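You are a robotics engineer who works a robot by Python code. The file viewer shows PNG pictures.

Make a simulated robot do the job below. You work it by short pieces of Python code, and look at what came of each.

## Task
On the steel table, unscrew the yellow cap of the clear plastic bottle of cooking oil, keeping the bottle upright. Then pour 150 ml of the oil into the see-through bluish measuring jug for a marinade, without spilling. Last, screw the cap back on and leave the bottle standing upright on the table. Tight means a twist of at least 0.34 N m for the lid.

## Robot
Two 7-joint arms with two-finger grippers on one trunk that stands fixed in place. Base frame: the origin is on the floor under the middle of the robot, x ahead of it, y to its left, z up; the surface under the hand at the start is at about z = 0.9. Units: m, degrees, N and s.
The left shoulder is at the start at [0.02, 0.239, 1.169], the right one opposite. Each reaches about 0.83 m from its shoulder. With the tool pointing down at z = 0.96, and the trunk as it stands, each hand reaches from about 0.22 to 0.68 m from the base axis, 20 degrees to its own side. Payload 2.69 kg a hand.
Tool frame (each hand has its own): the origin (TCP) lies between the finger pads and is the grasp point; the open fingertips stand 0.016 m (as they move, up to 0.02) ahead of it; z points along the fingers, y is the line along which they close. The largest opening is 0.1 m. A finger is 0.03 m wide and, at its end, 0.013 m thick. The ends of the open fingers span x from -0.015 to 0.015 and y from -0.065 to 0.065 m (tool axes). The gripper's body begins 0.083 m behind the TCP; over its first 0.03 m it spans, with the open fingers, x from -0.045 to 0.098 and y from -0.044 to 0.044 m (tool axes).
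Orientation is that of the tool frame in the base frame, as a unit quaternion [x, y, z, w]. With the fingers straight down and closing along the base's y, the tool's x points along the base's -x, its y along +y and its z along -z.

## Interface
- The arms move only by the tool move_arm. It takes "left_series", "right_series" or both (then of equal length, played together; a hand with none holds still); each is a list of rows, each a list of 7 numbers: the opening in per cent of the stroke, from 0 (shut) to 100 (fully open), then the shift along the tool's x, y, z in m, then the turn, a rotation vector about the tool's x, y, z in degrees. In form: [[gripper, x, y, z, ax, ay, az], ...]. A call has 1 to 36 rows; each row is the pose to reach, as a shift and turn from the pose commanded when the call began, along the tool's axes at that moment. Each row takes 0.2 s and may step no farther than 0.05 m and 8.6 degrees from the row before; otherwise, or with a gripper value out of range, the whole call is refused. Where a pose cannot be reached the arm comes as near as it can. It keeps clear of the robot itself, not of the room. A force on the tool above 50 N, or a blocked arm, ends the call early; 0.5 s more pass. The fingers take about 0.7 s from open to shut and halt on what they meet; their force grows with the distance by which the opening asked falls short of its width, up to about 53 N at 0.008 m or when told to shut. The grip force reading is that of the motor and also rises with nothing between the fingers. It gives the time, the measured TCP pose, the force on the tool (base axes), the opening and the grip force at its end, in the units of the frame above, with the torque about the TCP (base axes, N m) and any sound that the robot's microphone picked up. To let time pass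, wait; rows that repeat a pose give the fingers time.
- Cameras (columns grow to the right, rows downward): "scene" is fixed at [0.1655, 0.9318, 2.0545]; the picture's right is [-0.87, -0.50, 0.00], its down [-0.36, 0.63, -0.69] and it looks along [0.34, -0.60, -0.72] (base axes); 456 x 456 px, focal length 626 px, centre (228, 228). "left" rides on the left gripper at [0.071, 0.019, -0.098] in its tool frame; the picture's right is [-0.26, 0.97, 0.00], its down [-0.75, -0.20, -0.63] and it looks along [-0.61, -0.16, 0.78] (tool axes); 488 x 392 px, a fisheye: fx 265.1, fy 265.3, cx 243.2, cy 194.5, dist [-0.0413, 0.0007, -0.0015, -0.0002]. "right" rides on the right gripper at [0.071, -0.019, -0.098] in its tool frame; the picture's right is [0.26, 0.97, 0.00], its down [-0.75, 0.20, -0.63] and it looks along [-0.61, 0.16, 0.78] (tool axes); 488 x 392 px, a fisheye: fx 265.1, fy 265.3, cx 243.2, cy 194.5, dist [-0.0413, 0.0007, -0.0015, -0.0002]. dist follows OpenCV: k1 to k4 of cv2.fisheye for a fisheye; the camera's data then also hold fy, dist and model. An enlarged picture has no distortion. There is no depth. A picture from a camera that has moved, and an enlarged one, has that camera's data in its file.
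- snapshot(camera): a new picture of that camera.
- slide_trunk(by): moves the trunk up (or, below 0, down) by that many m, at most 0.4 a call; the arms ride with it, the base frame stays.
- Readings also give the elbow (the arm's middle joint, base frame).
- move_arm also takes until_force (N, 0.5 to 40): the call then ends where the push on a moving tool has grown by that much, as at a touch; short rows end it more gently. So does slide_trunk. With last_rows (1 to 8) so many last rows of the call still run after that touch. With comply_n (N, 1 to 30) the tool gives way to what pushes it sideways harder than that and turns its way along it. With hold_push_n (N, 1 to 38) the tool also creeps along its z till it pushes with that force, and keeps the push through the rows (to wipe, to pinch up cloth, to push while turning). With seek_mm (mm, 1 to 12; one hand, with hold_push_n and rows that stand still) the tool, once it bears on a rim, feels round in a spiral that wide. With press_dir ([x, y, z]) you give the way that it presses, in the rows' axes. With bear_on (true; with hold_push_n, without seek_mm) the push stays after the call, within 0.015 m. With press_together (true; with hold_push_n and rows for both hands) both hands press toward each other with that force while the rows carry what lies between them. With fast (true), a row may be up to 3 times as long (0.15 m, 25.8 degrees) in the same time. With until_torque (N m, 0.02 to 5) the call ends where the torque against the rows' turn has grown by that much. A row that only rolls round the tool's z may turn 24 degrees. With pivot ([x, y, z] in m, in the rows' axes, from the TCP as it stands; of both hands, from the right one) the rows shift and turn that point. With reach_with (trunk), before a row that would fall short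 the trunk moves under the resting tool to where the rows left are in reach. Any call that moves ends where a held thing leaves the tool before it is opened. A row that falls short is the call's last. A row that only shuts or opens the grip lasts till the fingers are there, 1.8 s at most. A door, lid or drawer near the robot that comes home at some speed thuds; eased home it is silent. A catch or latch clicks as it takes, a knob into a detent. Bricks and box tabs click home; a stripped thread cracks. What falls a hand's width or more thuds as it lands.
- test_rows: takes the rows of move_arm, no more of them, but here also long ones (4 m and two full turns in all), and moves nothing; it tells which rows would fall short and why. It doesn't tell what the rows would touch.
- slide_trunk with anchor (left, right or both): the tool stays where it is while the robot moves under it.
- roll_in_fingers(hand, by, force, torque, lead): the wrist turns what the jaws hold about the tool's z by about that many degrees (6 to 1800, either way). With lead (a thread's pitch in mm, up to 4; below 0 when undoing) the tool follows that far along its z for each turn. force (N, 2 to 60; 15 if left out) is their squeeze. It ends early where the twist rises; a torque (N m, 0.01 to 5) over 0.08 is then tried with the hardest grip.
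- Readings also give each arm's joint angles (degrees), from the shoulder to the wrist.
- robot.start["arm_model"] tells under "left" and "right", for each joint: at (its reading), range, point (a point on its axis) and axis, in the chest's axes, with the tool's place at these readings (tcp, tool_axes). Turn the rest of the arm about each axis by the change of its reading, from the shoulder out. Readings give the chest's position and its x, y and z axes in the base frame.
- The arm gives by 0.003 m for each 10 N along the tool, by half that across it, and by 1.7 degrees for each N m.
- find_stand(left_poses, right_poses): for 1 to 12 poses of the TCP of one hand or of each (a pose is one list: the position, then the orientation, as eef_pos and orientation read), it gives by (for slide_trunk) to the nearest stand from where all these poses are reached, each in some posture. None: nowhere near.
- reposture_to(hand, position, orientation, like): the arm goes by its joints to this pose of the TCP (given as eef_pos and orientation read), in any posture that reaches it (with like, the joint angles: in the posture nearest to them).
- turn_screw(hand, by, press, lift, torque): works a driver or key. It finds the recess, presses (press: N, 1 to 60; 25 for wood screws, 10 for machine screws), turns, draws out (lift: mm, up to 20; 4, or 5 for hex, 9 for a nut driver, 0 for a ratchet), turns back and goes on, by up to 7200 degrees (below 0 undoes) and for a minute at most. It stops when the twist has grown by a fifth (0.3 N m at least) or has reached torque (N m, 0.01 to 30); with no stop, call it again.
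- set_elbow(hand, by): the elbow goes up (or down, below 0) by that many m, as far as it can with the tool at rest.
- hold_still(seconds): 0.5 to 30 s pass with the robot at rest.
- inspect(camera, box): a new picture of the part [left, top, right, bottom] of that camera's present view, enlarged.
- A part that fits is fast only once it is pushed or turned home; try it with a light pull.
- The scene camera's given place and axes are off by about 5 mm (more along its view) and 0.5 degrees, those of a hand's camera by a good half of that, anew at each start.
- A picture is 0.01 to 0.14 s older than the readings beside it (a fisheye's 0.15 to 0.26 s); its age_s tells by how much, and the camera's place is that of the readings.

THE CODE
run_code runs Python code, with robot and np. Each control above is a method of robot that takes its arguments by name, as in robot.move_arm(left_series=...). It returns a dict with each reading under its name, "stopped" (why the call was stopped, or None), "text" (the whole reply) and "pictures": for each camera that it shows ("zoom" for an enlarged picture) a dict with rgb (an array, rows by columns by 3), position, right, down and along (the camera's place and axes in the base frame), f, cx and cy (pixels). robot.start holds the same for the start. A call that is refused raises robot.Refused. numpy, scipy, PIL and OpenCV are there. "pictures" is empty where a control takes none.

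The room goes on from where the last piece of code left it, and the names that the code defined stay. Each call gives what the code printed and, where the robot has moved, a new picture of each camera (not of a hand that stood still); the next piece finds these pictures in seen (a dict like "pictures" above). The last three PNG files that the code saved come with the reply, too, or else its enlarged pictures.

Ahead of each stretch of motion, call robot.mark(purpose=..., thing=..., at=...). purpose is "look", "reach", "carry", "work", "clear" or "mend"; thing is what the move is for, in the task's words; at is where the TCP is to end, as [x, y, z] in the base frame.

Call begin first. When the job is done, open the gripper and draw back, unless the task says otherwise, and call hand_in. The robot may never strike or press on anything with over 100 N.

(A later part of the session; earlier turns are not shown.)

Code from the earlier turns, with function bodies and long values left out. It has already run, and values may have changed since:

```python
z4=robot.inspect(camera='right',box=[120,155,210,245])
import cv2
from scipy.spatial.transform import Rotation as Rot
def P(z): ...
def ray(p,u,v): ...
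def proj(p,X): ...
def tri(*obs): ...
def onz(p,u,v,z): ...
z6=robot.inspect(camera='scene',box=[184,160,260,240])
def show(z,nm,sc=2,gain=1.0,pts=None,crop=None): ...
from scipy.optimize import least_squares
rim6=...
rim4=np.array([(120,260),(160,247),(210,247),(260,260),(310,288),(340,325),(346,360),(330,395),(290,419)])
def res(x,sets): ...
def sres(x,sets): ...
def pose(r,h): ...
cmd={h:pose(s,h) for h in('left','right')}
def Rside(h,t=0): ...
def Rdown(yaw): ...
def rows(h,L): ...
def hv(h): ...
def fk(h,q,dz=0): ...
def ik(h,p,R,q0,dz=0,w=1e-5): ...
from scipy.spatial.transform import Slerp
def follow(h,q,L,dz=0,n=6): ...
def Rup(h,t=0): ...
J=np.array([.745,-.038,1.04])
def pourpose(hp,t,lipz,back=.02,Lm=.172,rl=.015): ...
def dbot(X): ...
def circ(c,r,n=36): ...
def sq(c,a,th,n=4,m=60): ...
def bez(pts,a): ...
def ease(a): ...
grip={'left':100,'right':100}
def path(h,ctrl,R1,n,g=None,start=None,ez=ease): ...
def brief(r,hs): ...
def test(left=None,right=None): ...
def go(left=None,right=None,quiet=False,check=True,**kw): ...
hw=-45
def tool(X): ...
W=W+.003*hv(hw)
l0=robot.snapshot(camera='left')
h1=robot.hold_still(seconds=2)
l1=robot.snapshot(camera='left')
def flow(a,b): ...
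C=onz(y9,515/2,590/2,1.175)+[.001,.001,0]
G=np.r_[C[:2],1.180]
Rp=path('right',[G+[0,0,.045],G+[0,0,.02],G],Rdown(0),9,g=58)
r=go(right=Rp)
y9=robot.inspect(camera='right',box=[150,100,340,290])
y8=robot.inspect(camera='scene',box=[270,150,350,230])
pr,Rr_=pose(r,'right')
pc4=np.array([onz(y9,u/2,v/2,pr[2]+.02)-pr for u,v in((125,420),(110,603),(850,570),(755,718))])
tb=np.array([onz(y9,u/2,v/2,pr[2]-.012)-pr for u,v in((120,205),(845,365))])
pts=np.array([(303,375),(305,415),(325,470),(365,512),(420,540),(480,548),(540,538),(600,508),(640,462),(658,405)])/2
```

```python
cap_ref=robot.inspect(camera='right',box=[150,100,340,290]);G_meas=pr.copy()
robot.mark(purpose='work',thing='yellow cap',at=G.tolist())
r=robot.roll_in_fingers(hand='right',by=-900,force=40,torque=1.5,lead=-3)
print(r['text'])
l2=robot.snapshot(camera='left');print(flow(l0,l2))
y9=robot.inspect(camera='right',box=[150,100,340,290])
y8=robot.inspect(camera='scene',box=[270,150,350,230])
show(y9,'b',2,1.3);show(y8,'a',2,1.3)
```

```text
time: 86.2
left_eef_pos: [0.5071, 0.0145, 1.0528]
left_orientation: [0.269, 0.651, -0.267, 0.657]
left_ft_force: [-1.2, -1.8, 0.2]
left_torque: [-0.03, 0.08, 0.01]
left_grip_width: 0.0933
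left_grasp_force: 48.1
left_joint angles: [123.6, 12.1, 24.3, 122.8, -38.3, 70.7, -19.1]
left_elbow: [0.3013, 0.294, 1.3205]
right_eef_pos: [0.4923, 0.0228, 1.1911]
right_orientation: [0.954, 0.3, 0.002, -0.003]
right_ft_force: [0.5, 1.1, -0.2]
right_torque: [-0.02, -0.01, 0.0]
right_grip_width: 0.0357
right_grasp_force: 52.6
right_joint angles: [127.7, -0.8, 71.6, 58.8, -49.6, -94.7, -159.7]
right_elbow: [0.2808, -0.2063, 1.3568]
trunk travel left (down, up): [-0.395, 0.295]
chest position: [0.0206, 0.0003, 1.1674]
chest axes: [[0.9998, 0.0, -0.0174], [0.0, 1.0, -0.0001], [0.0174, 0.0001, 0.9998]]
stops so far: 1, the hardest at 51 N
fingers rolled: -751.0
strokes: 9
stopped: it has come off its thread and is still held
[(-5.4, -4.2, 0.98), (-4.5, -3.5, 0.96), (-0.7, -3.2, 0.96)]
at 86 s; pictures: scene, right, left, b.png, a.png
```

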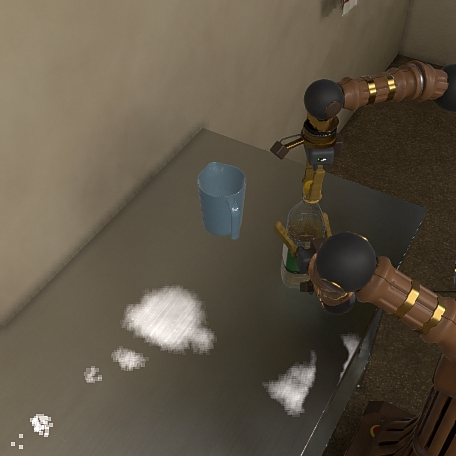

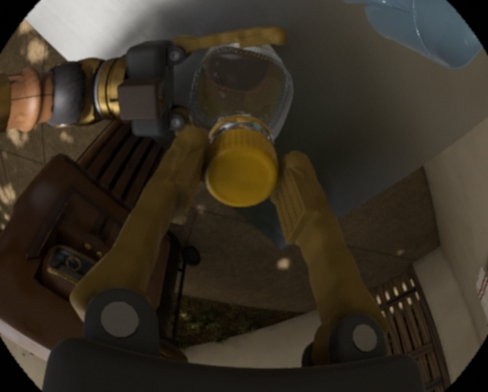

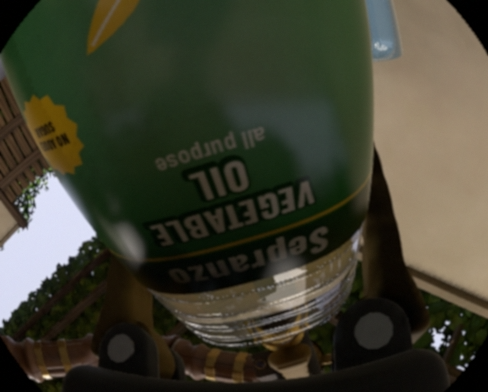

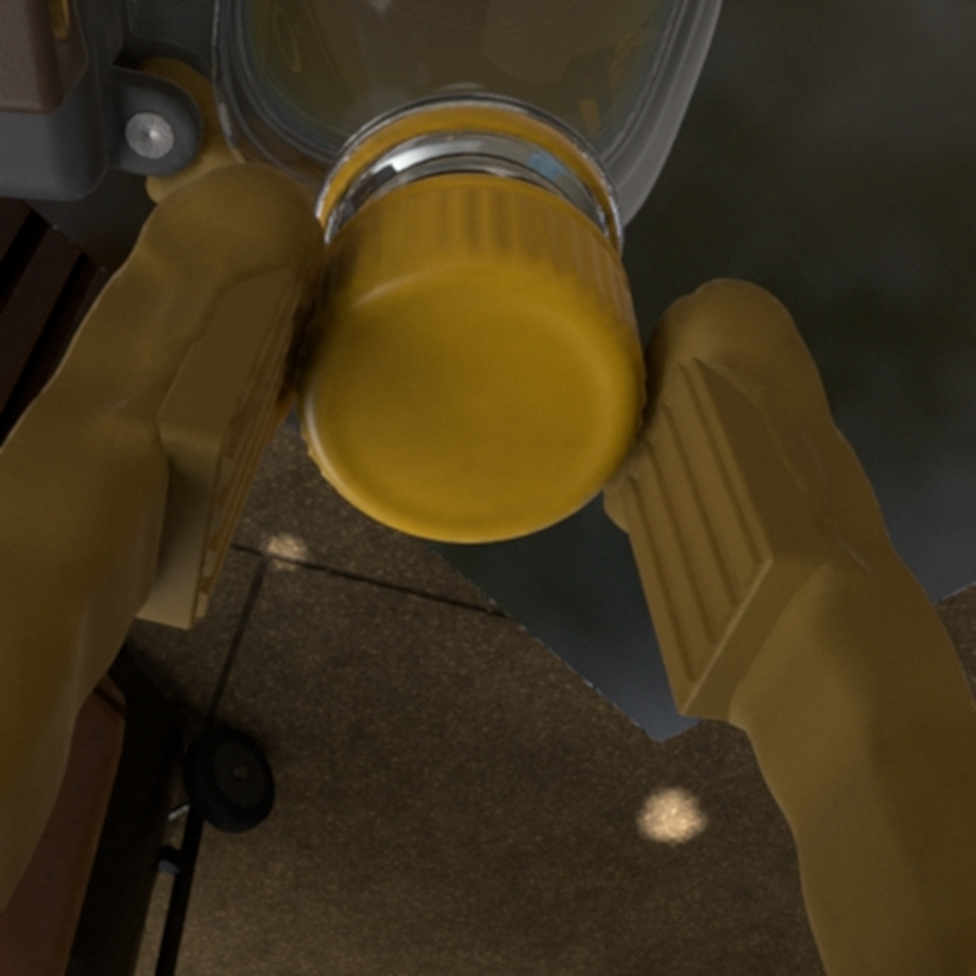

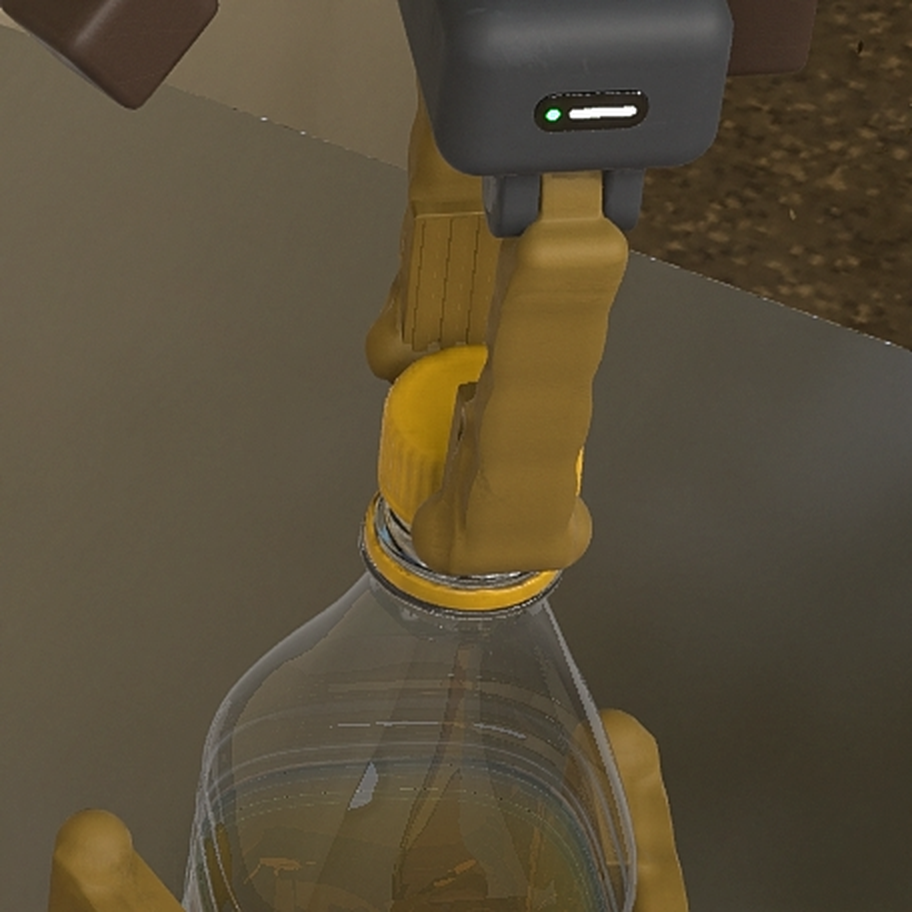

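```python
off_ref=dict(r=r,right=pose(r,'right'),left=pose(r,'left'),zr=y9,zs=y8,l=l2,cmdleft=cmd['left'])
cmd['right']=pose(r,'right');grip['right']=20
u=38
Rv=Rot.from_rotvec(-np.radians(43)*hv(u+90))*Rdown(u+180-8)
camp=np.r_[J[:2],1.27]-.145*hv(u)
V=camp-Rv.apply([.071,-.019,-.098])
def camat(p,R):
    c=dict(P(seen['right']));c['position']=p+R.apply([.071,-.019,-.098]);c['right']=R.apply([.259,.966,0]);c['down']=R.apply([-.75,.2,-.63]);c['along']=R.apply([-.608,.163,.777]);return c
print(V,Rv.apply([0,0,1]),proj(camat(V,Rv),np.r_[circ(J,.059,8),[[.745,-.02,1.08],[.745,-.038,.9]]]).round())
pr,Rr_=cmd['right']
n=20
Rp=path('right',[pr+[0,0,.04],pr+[0,0,.07],pr+[0,0,.08],(pr+V)/2+[0,0,.06],V],Rv,n)
sl=Slerp([0,1],Rot.concatenate([Rr_,Rv]))
Rp=[(g,p,sl(np.clip((p[0]-pr[0])/(V[0]-pr[0]),0,1))) for g,p,R in Rp]
print([((p-pr)*1000).round().tolist() for g,p,R in Rp])
print(test(right=Rp))
```

```text
[ 0.6469 -0.126   1.1486] [ 0.5374  0.4199 -0.7314] [[275.  36.]
 [236.  23.]
 [197.  35.]
 [178.  67.]
 [194. 102.]
 [239. 118.]
 [282. 102.]
 [294.  67.]
 [225.  31.]
 [231. 113.]]
[[0.0, -0.0, 1.0], [0.0, -0.0, 5.0], [0.0, -0.0, 11.0], [0.0, -0.0, 18.0], [0.0, -0.0, 27.0], [1.0, -1.0, 36.0], [2.0, -2.0, 45.0], [4.0, -4.0, 52.0], [9.0, -9.0, 57.0], [17.0, -16.0, 58.0], [28.0, -27.0, 55.0], [43.0, -41.0, 48.0], [61.0, -59.0, 37.0], [80.0, -77.0, 24.0], [100.0, -96.0, 8.0], [118.0, -114.0, -7.0], [134.0, -129.0, -22.0], [145.0, -140.0, -33.0], [152.0, -147.0, -40.0], [155.0, -149.0, -43.0]]
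every row is in reach
at 86 s; pictures: scene
```

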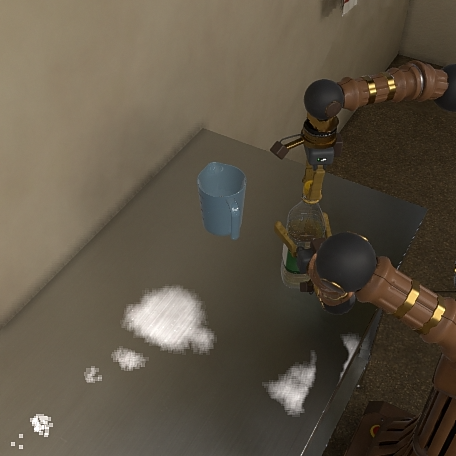

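```python
Lp=[(69,*cmd['left'])]*14+path('left',[W+[0,0,.014]],Rside(hw),6)
robot.mark(purpose='carry',thing='yellow cap',at=V.tolist())
r=go(Lp,Rp)
l3=robot.snapshot(camera='left');print(flow(l0,l3))
h1=robot.hold_still(seconds=3);brief(h1,['left'])
l4=robot.snapshot(camera='left');print(flow(l0,l4))
```

```text
t 91.6 stopped None {"left joints allow a turn about the tool's z of": [80.0, -340.0], "right joints allow a turn about the tool's z of": [360.0, 0.0], 'stops so far': '1, the hardest at 51 N'}
  left [0.5045 0.0156 1.067 ] err mm [-0.   1.2 -1. ] deg [ 0.04 -0.54  0.36] F [-0.2, 0.4, -8.3] T [-0.09, -0.09, -0.01] w 0.0933 48.5 q [126.2, 12.6, 24.6, 124.2, -37.5, 69.5, -18.7] elb [0.2929, 0.2979, 1.3321]
  right [ 0.6463 -0.1268  1.1496] err mm [-0.6 -0.8  1. ] deg [ 0.   -0.1   0.02] F [0.0, 0.1, 0.5] T [-0.02, 0.02, 0.0] w 0.0357 52.5 q [120.5, 32.9, 66.4, 80.2, -68.6, -45.2, -166.7] elb [0.2728, -0.3889, 1.3014]
[(-5.8, -4.8, 0.98), (-4.7, -3.9, 0.98), (-0.8, -3.7, 0.94)]
t 94.6 stopped None {'left_mean force': [-0.01, 0.08, -8.04], 'right_mean force': [-0.14, 0.18, -0.1], 'stops so far': '1, the hardest at 51 N'}
  left [0.5044 0.0155 1.0668] err mm [-0.1  1.1 -1.2] deg [ 0.14 -0.5   0.46] F [0.5, -0.5, -7.4] T [-0.1, -0.08, -0.02] w 0.0933 48.8 q [126.3, 12.6, 24.6, 124.2, -37.4, 69.5, -18.7] elb [0.2906, 0.2985, 1.3344]
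[(-5.9, -4.7, 0.99), (-4.8, -3.9, 0.98), (-0.9, -3.6, 0.95)]
at 95 s; pictures: scene, right, left
```

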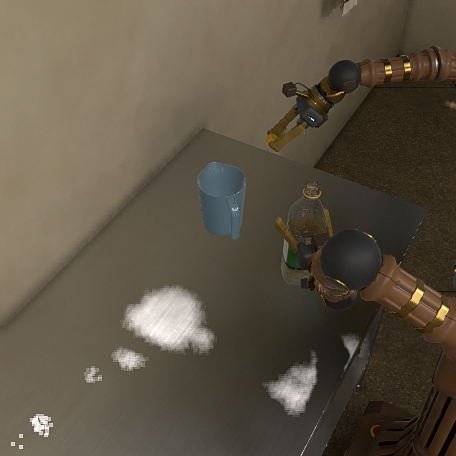

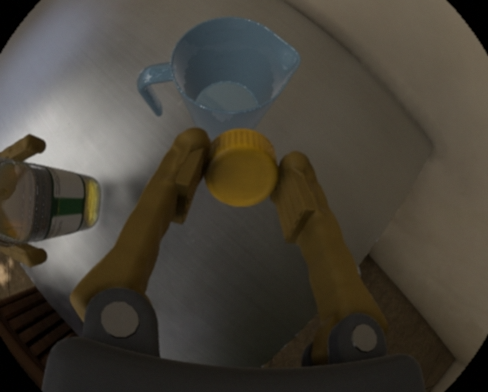

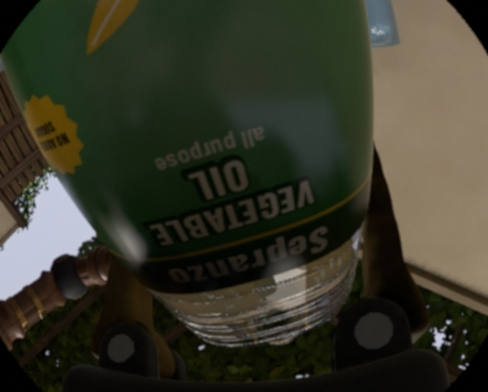

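```python
j0=robot.inspect(camera='right',box=[165,5,305,145])
j1=robot.inspect(camera='right',box=[187,50,269,132])
m0=robot.inspect(camera='scene',box=[272,170,348,246])
show(j0,'a',2,1.8,pts=np.r_[circ(J,.059),circ([J[0],J[1],.903],.05)]);show(j1,'b',2,2);show(m0,'c',2,1.5)
```

```text
at 95 s; pictures: a.png, b.png, c.png
```

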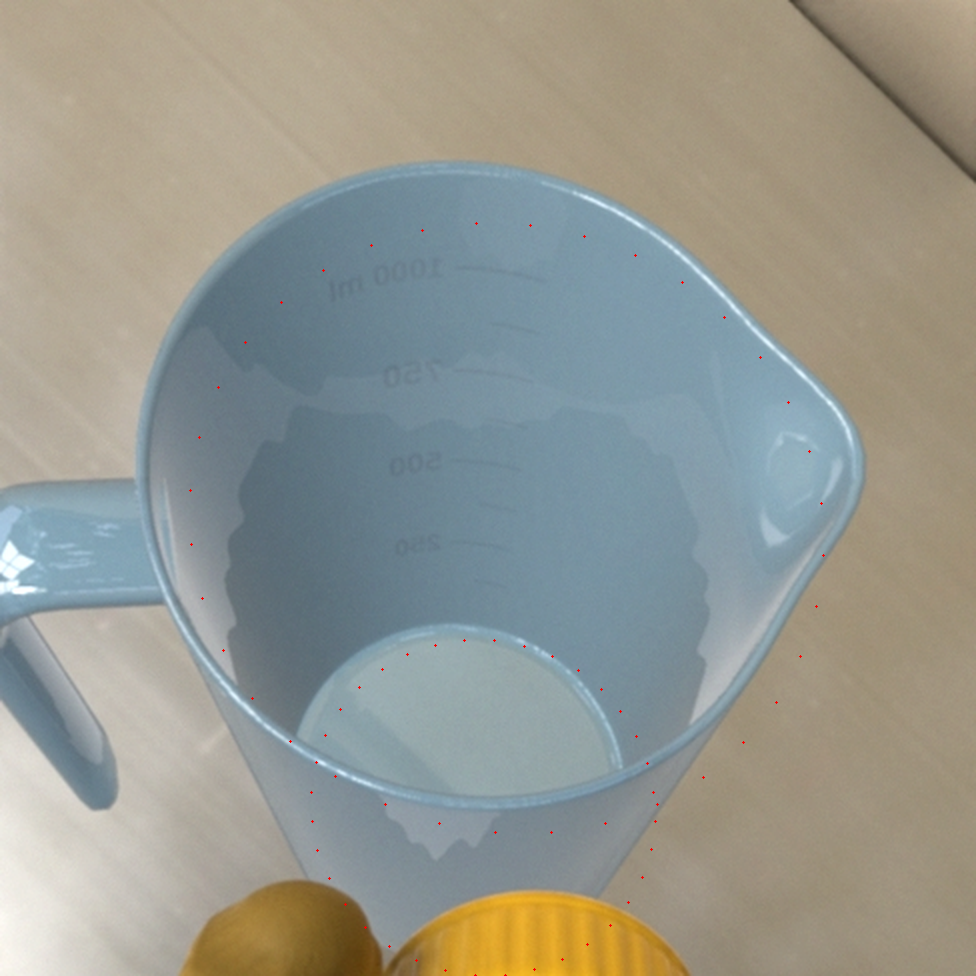

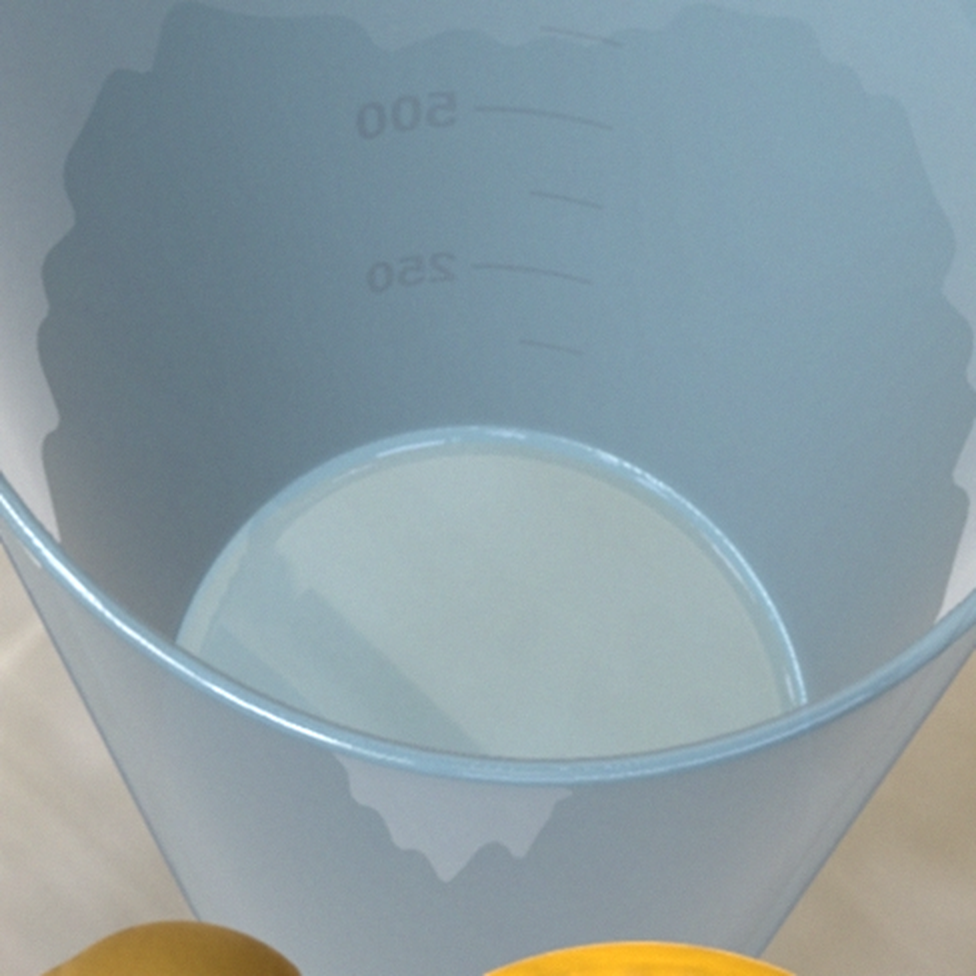

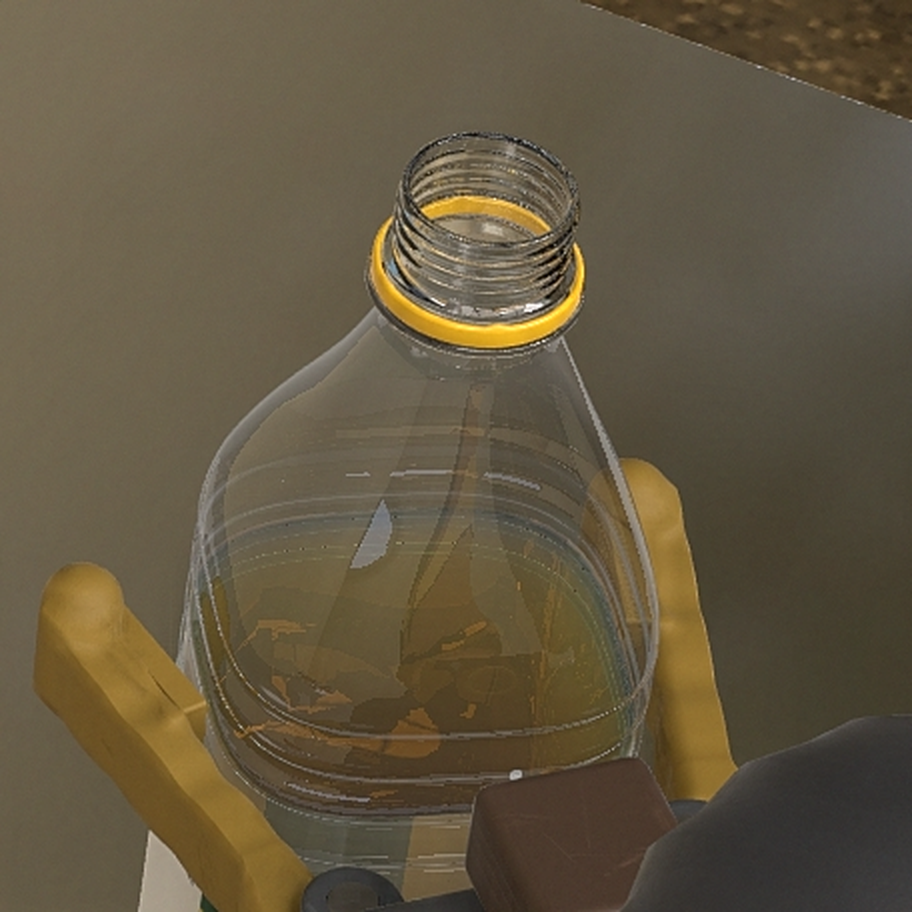

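```python
rimj=np.array([(450,165),(380,175),(300,205),(230,258),(175,335),(145,420),(143,500),(168,595),(220,680),(290,742),(380,787),(480,804),(570,795),(650,763),(720,710),(540,178),(620,212)])/2
for z in(1.040,1.045,1.05):
    rr=least_squares(lambda x:res([x[0],x[1],z,x[2]],[(j0,rimj)]),[.74,-.03,.058]);r2=least_squares(lambda x:res([x[0],x[1],z,x[2]],[(z6,rim6)]),[.74,-.03,.058]);r3=least_squares(lambda x:res([x[0],x[1],z,x[2]],[(z4,rim4)]),[.74,-.03,.058]);print(z,rr.x,np.std(rr.fun).round(4),r2.x,r3.x)
flo=np.array([(177,640),(205,572),(255,510),(320,463),(400,433),(480,425),(560,435),(640,467),(710,520),(765,585),(797,650),(807,700)])/2
for z in(.9,.905,.91):
    rr=least_squares(lambda x:res([x[0],x[1],z,x[2]],[(j1,flo)]),[.74,-.03,.05]);print(z,rr.x,np.std(rr.fun).round(4))
pl,Rl=off_ref['left'];M=tool([.4923,.0228,1.172]);print('mouth',M)
pl,Rl=pose(h1,'left');print(proj(m0,pl+Rl.apply(M))*2)
g_=np.arange(-.042,.042,.001)+.0005;zs=np.arange(0.002,.272,.001)+.0005
X,Y,Z=np.meshgrid(g_,g_,zs,indexing='ij')
a=np.interp(Z,[0,.01,.183,.2,.22,.241,.272],[.033,.039,.039,.033,.0235,.0142,.0135]);nn=np.interp(Z,[0,.183,.241],[4,4,2])
ins=(abs(X)/a)**nn+(abs(Y)/a)**nn<1;Yi,Zi=Y[ins],Z[ins];print('cap',ins.sum()/1000,'at .158',(Zi<.158).sum()/1000)
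def Vt(t):
    t=np.radians(t);return ((Zi-.272)*np.cos(t)-(Yi-.0135)*np.sin(t)<0).sum()/1000
print([(t,Vt(t)) for t in range(62,88,2)])
```

```text
1.04 [ 0.7465 -0.028   0.0616] 0.0002 [ 0.7402 -0.0326  0.0591] [ 0.7447 -0.0392  0.0596]
1.045 [ 0.744  -0.0301  0.0603] 0.0002 [ 0.7374 -0.0279  0.0588] [ 0.7393 -0.0381  0.0589]
1.05 [ 0.7415 -0.0323  0.0589] 0.0002 [ 0.7345 -0.0231  0.0585] [ 0.7339 -0.0371  0.0582]
0.9 [ 0.7451 -0.0273  0.0491] 0.0002
0.905 [ 0.7435 -0.0287  0.0484] 0.0002
0.91 [ 0.7419 -0.03    0.0478] 0.0002
mouth [-0.1193 -0.0038 -0.0156]
[[488.4286 171.2323]]
cap 1198.56 at .158 875.048
[(62, np.float64(1165.764)), (64, np.float64(1153.902)), (66, np.float64(1139.118)), (68, np.float64(1120.898)), (70, np.float64(1098.418)), (72, np.float64(1070.018)), (74, np.float64(1033.874)), (76, np.float64(987.254)), (78, np.float64(922.722)), (80, np.float64(836.872)), (82, np.float64(741.402)), (84, np.float64(644.882)), (86, np.float64(548.802))]
at 95 s; pictures: none, as the robot has not moved
```

```python
J=np.array([.743,-.031,1.044]);hp=-6
LIP=np.array([-.119,-.002-.0145,-.016])
print('lip side z',Rside(hp,80).apply([0,-1,0]))
def ppose(t,lz=None):
    R=Rside(hp,t);lz=np.interp(t,[55,70,78,90],[1.135,1.096,1.082,1.075]) if lz is None else lz
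    return np.r_[J[:2],lz]+.008*hv(hp+90)-R.apply(LIP),R
bp=[]
for z in np.arange(0,.273,.008):
    a_=np.interp(z,[0,.185,.2,.22,.241,.272],[.042,.042,.036,.026,.019,.017]);n_=np.interp(z,[0,.183,.241],[4,4,2])
    q=sq([0,0,0],a_,0,n_,24);bp.append(np.c_[np.full(24,.153-z),q[:,0]-.001,q[:,1]-.018])
bp=np.vstack(bp)
hpnts=np.array([[x,y,z] for x in(-.015,.015) for y in(-.062,.062) for z in(.02,-.02,-.06)]+[[x,y,z] for x in(-.05,0) for y in(-.044,0,.044) for z in(-.075,-.12,-.16,-.2)]+[[.098,y,z] for y in(0,.04) for z in(-.083,-.113)])
allp=np.r_[bp,hpnts]
def clear(p,R):
    X=p+R.apply(allp);d=X[:,:2]-J[:2]
    dj=np.hypot(np.maximum(np.hypot(*d.T)-.061,0),np.maximum(X[:,2]-J[2],0)).min()
    e=hv(137)[:2];t=np.clip(d@e,0,.095);dh=np.hypot(np.maximum(np.linalg.norm(d-t[:,None]*e,axis=1)-.012,0),np.maximum(X[:,2]-1.035,0)).min()
    RH=V+Rv.apply(np.r_[hpnts*[1,.7,1],[[0,0,.025]]]);dr=np.linalg.norm(X[:,None]-RH[None],axis=2).min()
    return np.array([dj,dh,X[:,2].min()-.9,dr])
p70,R70=ppose(70);pa=cmd['left'][0]
def transit(pa,pb,t1,n):
    L=[]
    for a in np.linspace(0,1,n+1):
        e=ease(a);p=bez([pa,pa+[.03,.07,.02],pb+[-.06,.06,.025],pb],e)
        L.append((69,p,Rside(hw+(hp-hw)*min(1,e*1.0),t1*e**1.4)))
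    return L
Lp=transit(pa,p70,70,34)[1:]
for g,p,R in Lp[2::3]+Lp[-1:]: print(p,clear(p,R))
for t in(74,78,82,86):print(t,ppose(t)[0],clear(*ppose(t)))
print(test(Lp[3::5]+[(69,*ppose(t)) for t in(78,88,70)]+Lp[::-6]))
```

```text
lip side z [-0.0182 -0.1727 -0.9848]
[0.5064 0.0184 1.0691] [0.1354 0.1004 0.0159 0.1366]
[0.5136 0.03   1.0723] [0.1365 0.0983 0.018  0.1387]
[0.5298 0.0479 1.0767] [0.1349 0.0945 0.0203 0.138 ]
[0.5578 0.0694 1.0814] [0.1246 0.0798 0.0229 0.1333]
[0.5969 0.0904 1.085 ] [0.1044 0.0597 0.0265 0.1288]
[0.6425 0.1066 1.0865] [0.0723 0.0276 0.0325 0.1302]
[0.6872 0.1146 1.0854] [0.0423 0.0251 0.0415 0.1097]
[0.7244 0.1137 1.082 ] [0.0307 0.0297 0.0528 0.1001]
[0.7505 0.1065 1.0774] [0.0302 0.0293 0.0643 0.1006]
[0.7656 0.0978 1.0732] [0.0183 0.0177 0.0732 0.1043]
[0.7716 0.0925 1.071 ] [0.0116 0.0123 0.0778 0.1075]
[0.772  0.0921 1.0708] [0.0112 0.012  0.0781 0.1077]
74 [0.7722 0.0936 1.0721] [0.0119 0.0103 0.0886 0.1091]
78 [0.7723 0.0945 1.0734] [0.0106 0.01   0.0995 0.1109]
82 [0.7723 0.0948 1.0794] [0.0132 0.013  0.1156 0.1108]
86 [0.7723 0.0945 1.0855] [0.0158 0.0159 0.1226 0.1107]
every row is in reach
at 95 s; pictures: scene
```

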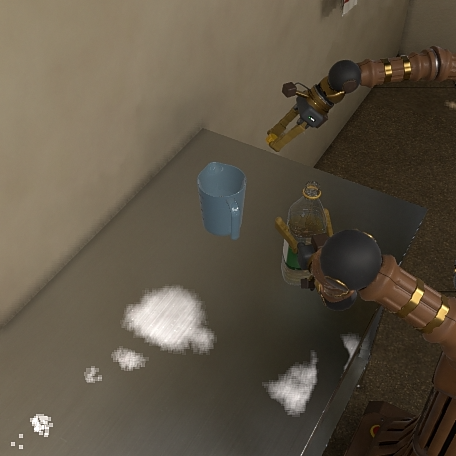

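```python
def ppose(t,lz=None):
    R=Rside(hp,t);lz=np.interp(t,[55,70,78,90],[1.145,1.105,1.089,1.078]) if lz is None else lz
    return np.r_[J[:2],lz]+.010*hv(hp+90)-R.apply(LIP),R
hb0=robot.hold_still(seconds=8);print(hb0['left_mean force'])
pm=np.array([.715,.135,1.085]);Rm=Rside(-14,28)
L1=path('left',[pa+[.04,.07,.015],pm+[-.08,.01,0],pm],Rm,20)
L2=path('left',[pm+[.035,-.005,.005],ppose(70)[0]],ppose(70)[1],18,start=(pm,Rm))
print(np.min([clear(p,R) for g,p,R in L1],0),np.min([clear(p,R) for g,p,R in L2],0))
assert np.min([clear(p,R) for g,p,R in L1+L2])>.013
robot.mark(purpose='carry',thing='bottle of cooking oil',at=ppose(70)[0].tolist())
r=go(L1)
f=flow(l4,r['pictures']['left']);print(f)
if max(abs(f[0][0]),abs(f[0][1]))<8 and not r['stopped']:
    r=go(L2);print(flow(l4,r['pictures']['left']))
j2=robot.inspect(camera='right',box=[90,0,310,220]);show(j2,'a',2,1.8)
m1=robot.inspect(camera='scene',box=[130,110,280,260]);show(m1,'b',2,1.5)
```

```text
[-0.01, -0.02, -8.0]
[0.0497 0.0348 0.0151 0.1356] [0.0197 0.0211 0.03   0.1061]
t 107.4 stopped None {"left joints allow a turn about the tool's z of": [60.0, -340.0], 'stops so far': '1, the hardest at 51 N'}
  left [0.715  0.1373 1.0857] err mm [0.  2.3 0.7] deg [-0.02 -0.4   0.17] F [-0.4, 0.7, -7.9] T [-0.24, -0.12, -0.01] w 0.0933 48.0 q [122.6, 2.1, 11.7, 88.6, -11.2, 55.6, -32.6] elb [0.3089, 0.2469, 1.3182]
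Traceback (most recent call last):
  File "code32", line 13, in <module>
    f=flow(l4,r['pictures']['left']);print(f)
              ~~~~~~~~~~~~~^^^^^^^^
KeyError: 'left'
at 107 s; pictures: scene, left
```

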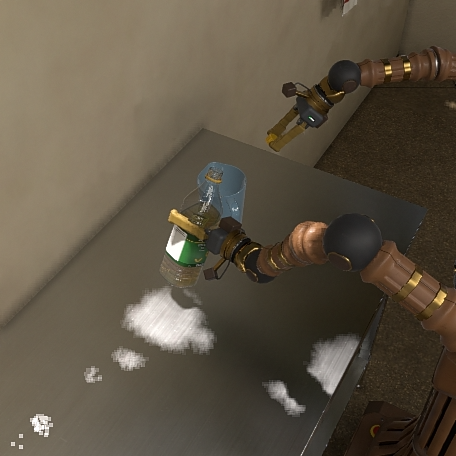

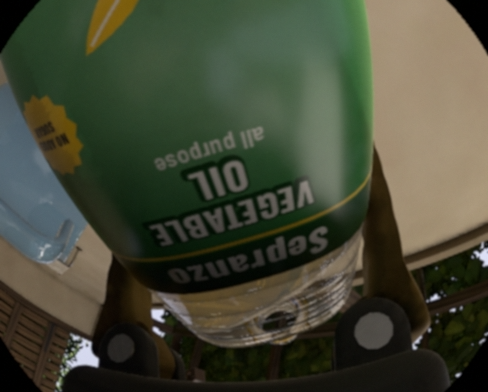

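```python
print(flow(l4,seen['left']))
robot.mark(purpose='work',thing='oil into the measuring jug',at=ppose(70)[0].tolist())
r=go(L2);print(flow(l4,robot.snapshot(camera='left')))
hb1=robot.hold_still(seconds=2);print(hb1['left_mean force']);print(flow(l4,robot.snapshot(camera='left')))
j2=robot.inspect(camera='right',box=[90,0,310,220]);show(j2,'a',2,1.8)
m1=robot.inspect(camera='scene',box=[130,110,280,260]);show(m1,'b',2,1.5)
```

```text
[(-0.4, 0.3, 0.98), (-0.3, 0.2, 0.98), (309.8, 167.5, 0.49)]
t 112.1 stopped None {"left joints allow a turn about the tool's z of": [20.0, -360.0], 'stops so far': '1, the hardest at 51 N'}
  left [0.7732 0.0967 1.0815] err mm [1.  2.6 1.7] deg [-0.21 -0.44  0.14] F [-0.1, 0.2, -9.1] T [-0.46, -0.17, 0.0] w 0.0933 48.6 q [114.7, -13.9, 2.2, 67.4, 11.1, 44.9, -74.3] elb [0.3133, 0.1605, 1.2706]
[(-0.7, 0.2, 0.98), (-0.5, 0.2, 0.97), (141.2, 209.1, 0.42)]
[0.0, 0.2, -8.04]
[(-0.7, 0.2, 0.98), (-0.6, 0.2, 0.97), (141.3, 208.7, 0.41)]
at 114 s; pictures: scene, left, a.png, b.png
```

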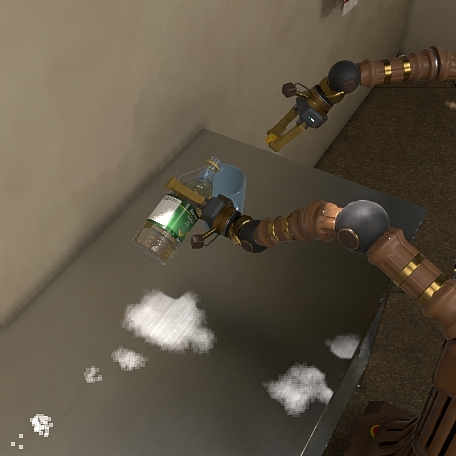

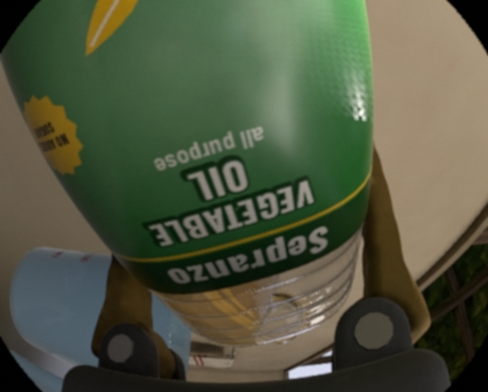

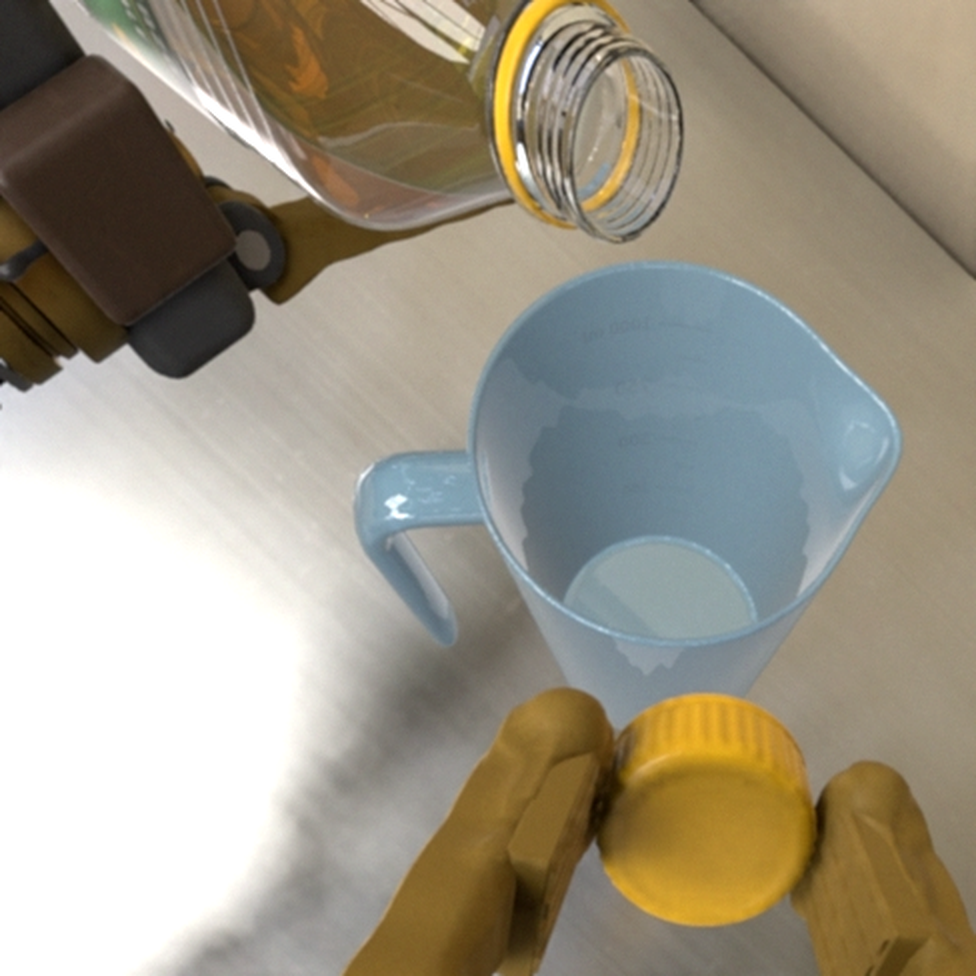

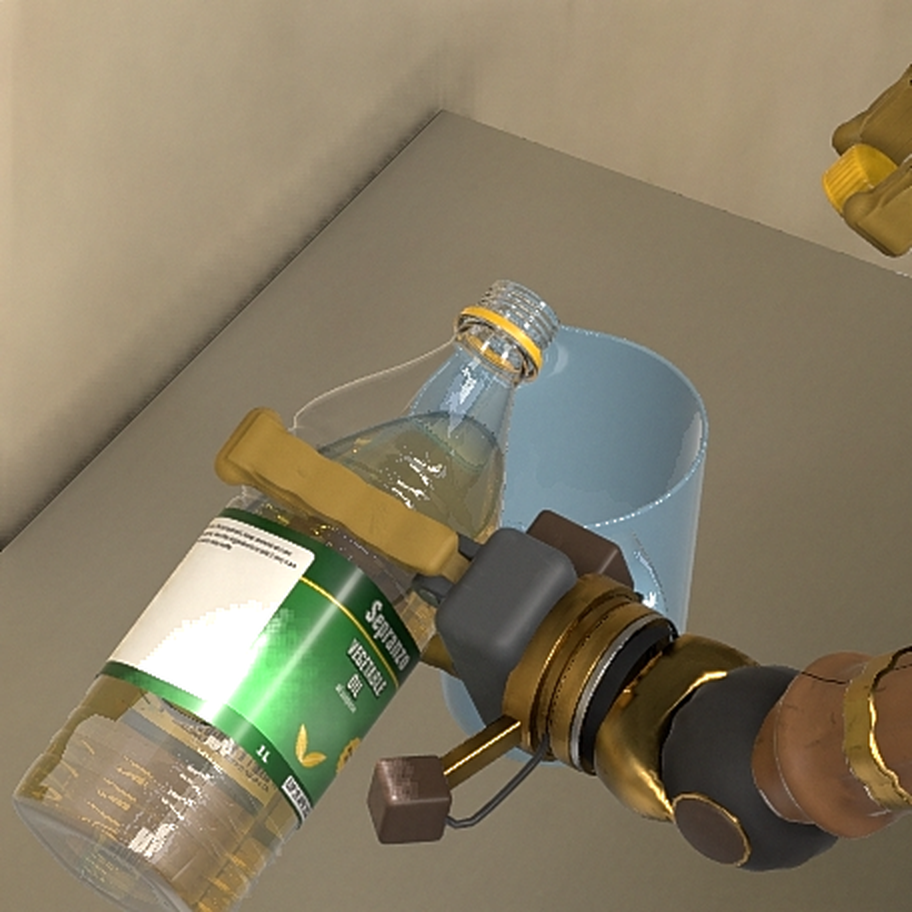

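```python
print(tri((j2,626/2,145/2),(m1,527/2,310/2)))
tilt=70
def tilt_to(t,n,quiet=False):
    global tilt
    L=[(69,*ppose(tilt+(t-tilt)*ease(a))) for a in np.linspace(0,1,n+1)[1:]]
    r=go(L,quiet=quiet);tilt=t;return r
def looks():
    global j2,j3,m1
    j2=robot.inspect(camera='right',box=[160,0,300,140]);j3=robot.inspect(camera='right',box=[187,50,269,132]);m1=robot.inspect(camera='scene',box=[175,145,251,221])
    show(j2,'a',1.5,1.8);show(j3,'b',2,2);show(m1,'c',1.5,1.5)
robot.mark(purpose='work',thing='oil into the measuring jug',at=ppose(82)[0].tolist())
r=tilt_to(77,9);looks()
```

```text
(array([ 0.7427, -0.0104,  1.1197]), [0.0041, 0.0041])
t 116.2 stopped None {"left joints allow a turn about the tool's z of": [20.0, -360.0], 'stops so far': '1, the hardest at 51 N'}
  left [0.774  0.0989 1.0817] err mm [1.5 2.6 1.4] deg [-0.25 -0.55  0.06] F [0.3, 0.0, -7.3] T [-0.43, -0.12, -0.02] w 0.0925 48.4 q [114.8, -12.9, 3.0, 67.5, 10.0, 45.1, -81.7] elb [0.319, 0.165, 1.2741]
at 116 s; pictures: scene, left, a.png, b.png, c.png
```

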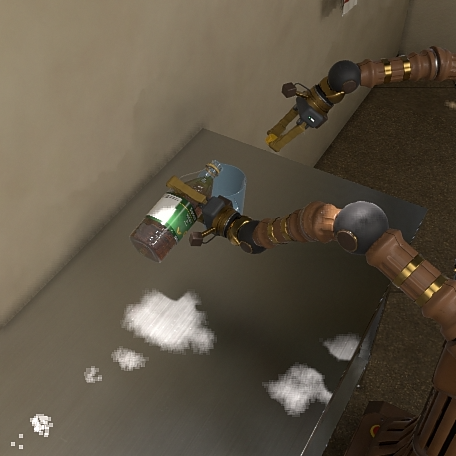

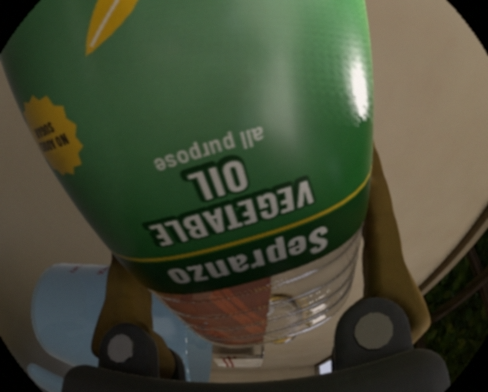

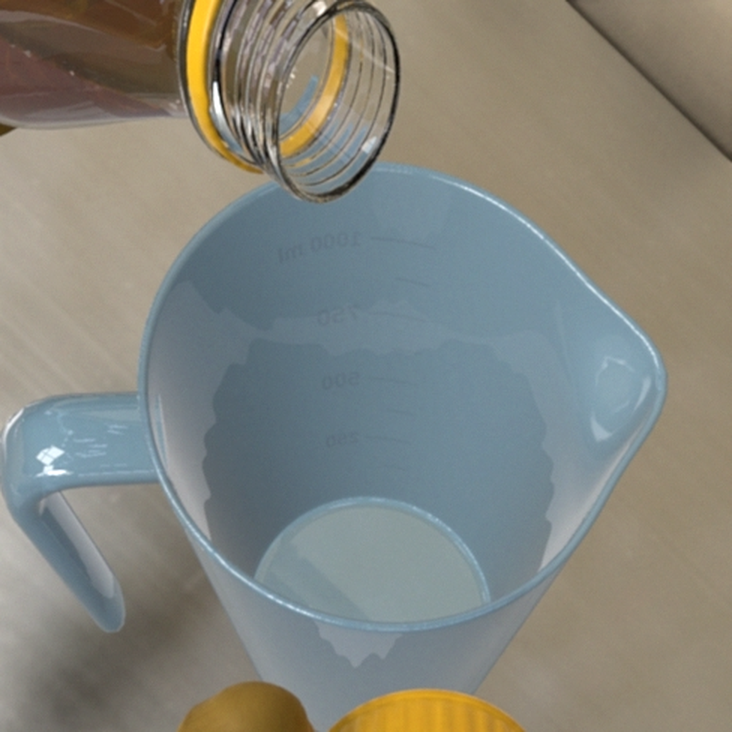

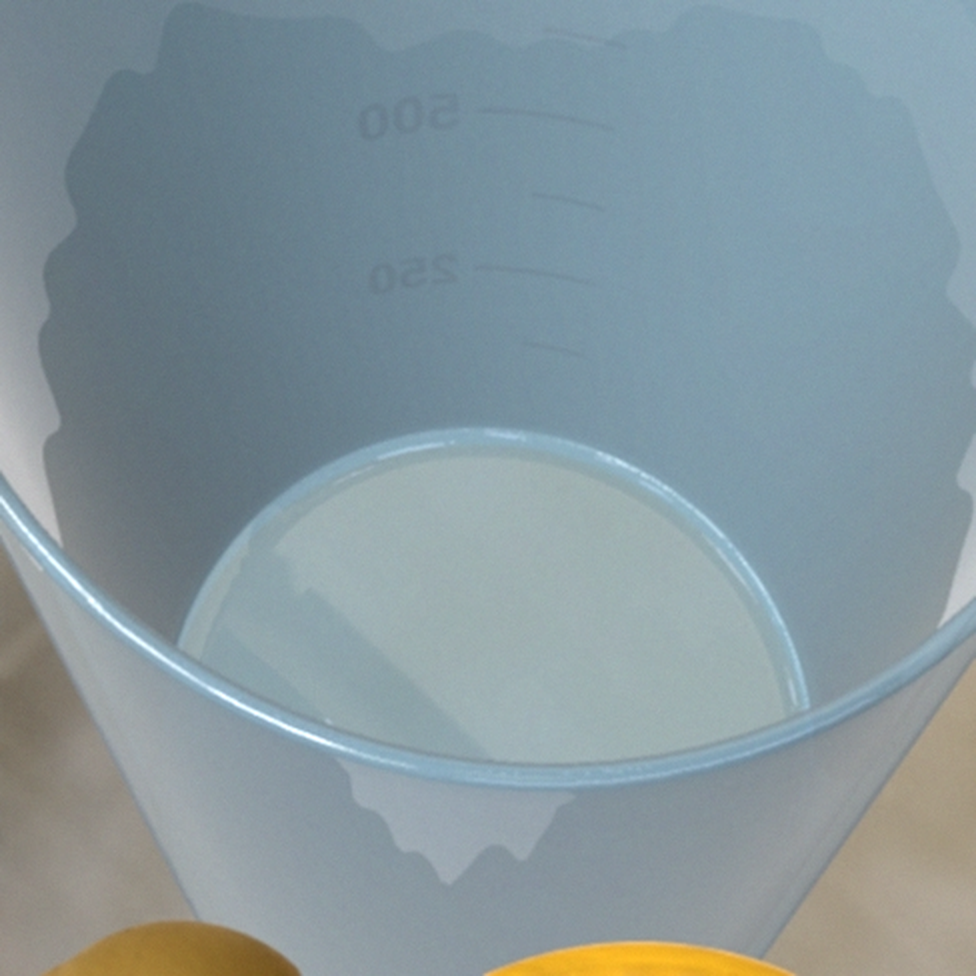

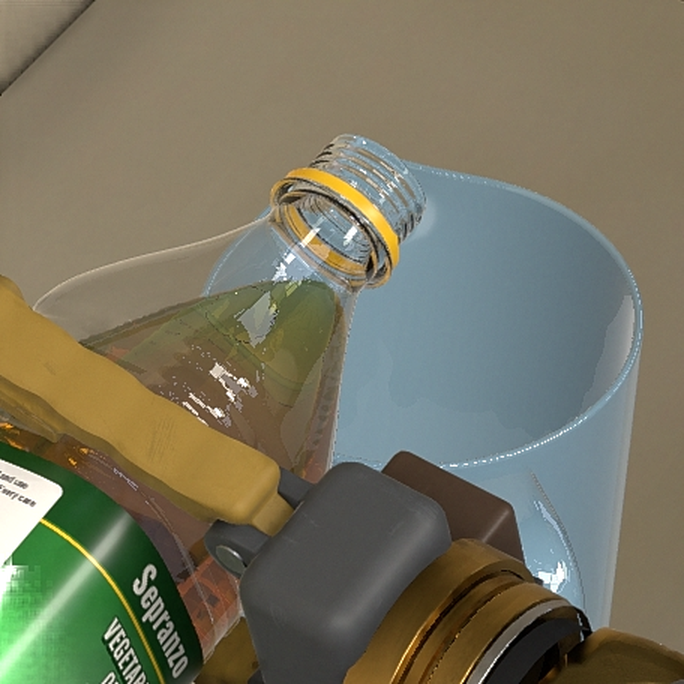

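```python
r=tilt_to(80.8,8)
for i in range(2):
    h=robot.hold_still(seconds=1.5);print(h['time'],h['left_mean force'])
    if h['left_mean force'][2]>-6.9: r=tilt_to(77,3);break
looks()
```

```text
t 118.5 stopped None {"left joints allow a turn about the tool's z of": [20.0, -360.0], 'stops so far': '1, the hardest at 51 N'}
  left [0.7736 0.0996 1.0858] err mm [1.1 2.9 2.1] deg [-0.3  -0.3  -0.02] F [0.8, 0.0, -8.6] T [-0.43, -0.09, 0.03] w 0.0925 48.1 q [115.5, -13.9, 1.6, 68.1, 10.6, 44.6, -83.9] elb [0.3126, 0.1605, 1.2757]
120.0 [-0.19, 0.1, -8.04]
121.5 [-0.13, 0.02, -7.85]
at 122 s; pictures: scene, left, a.png, b.png, c.png
```

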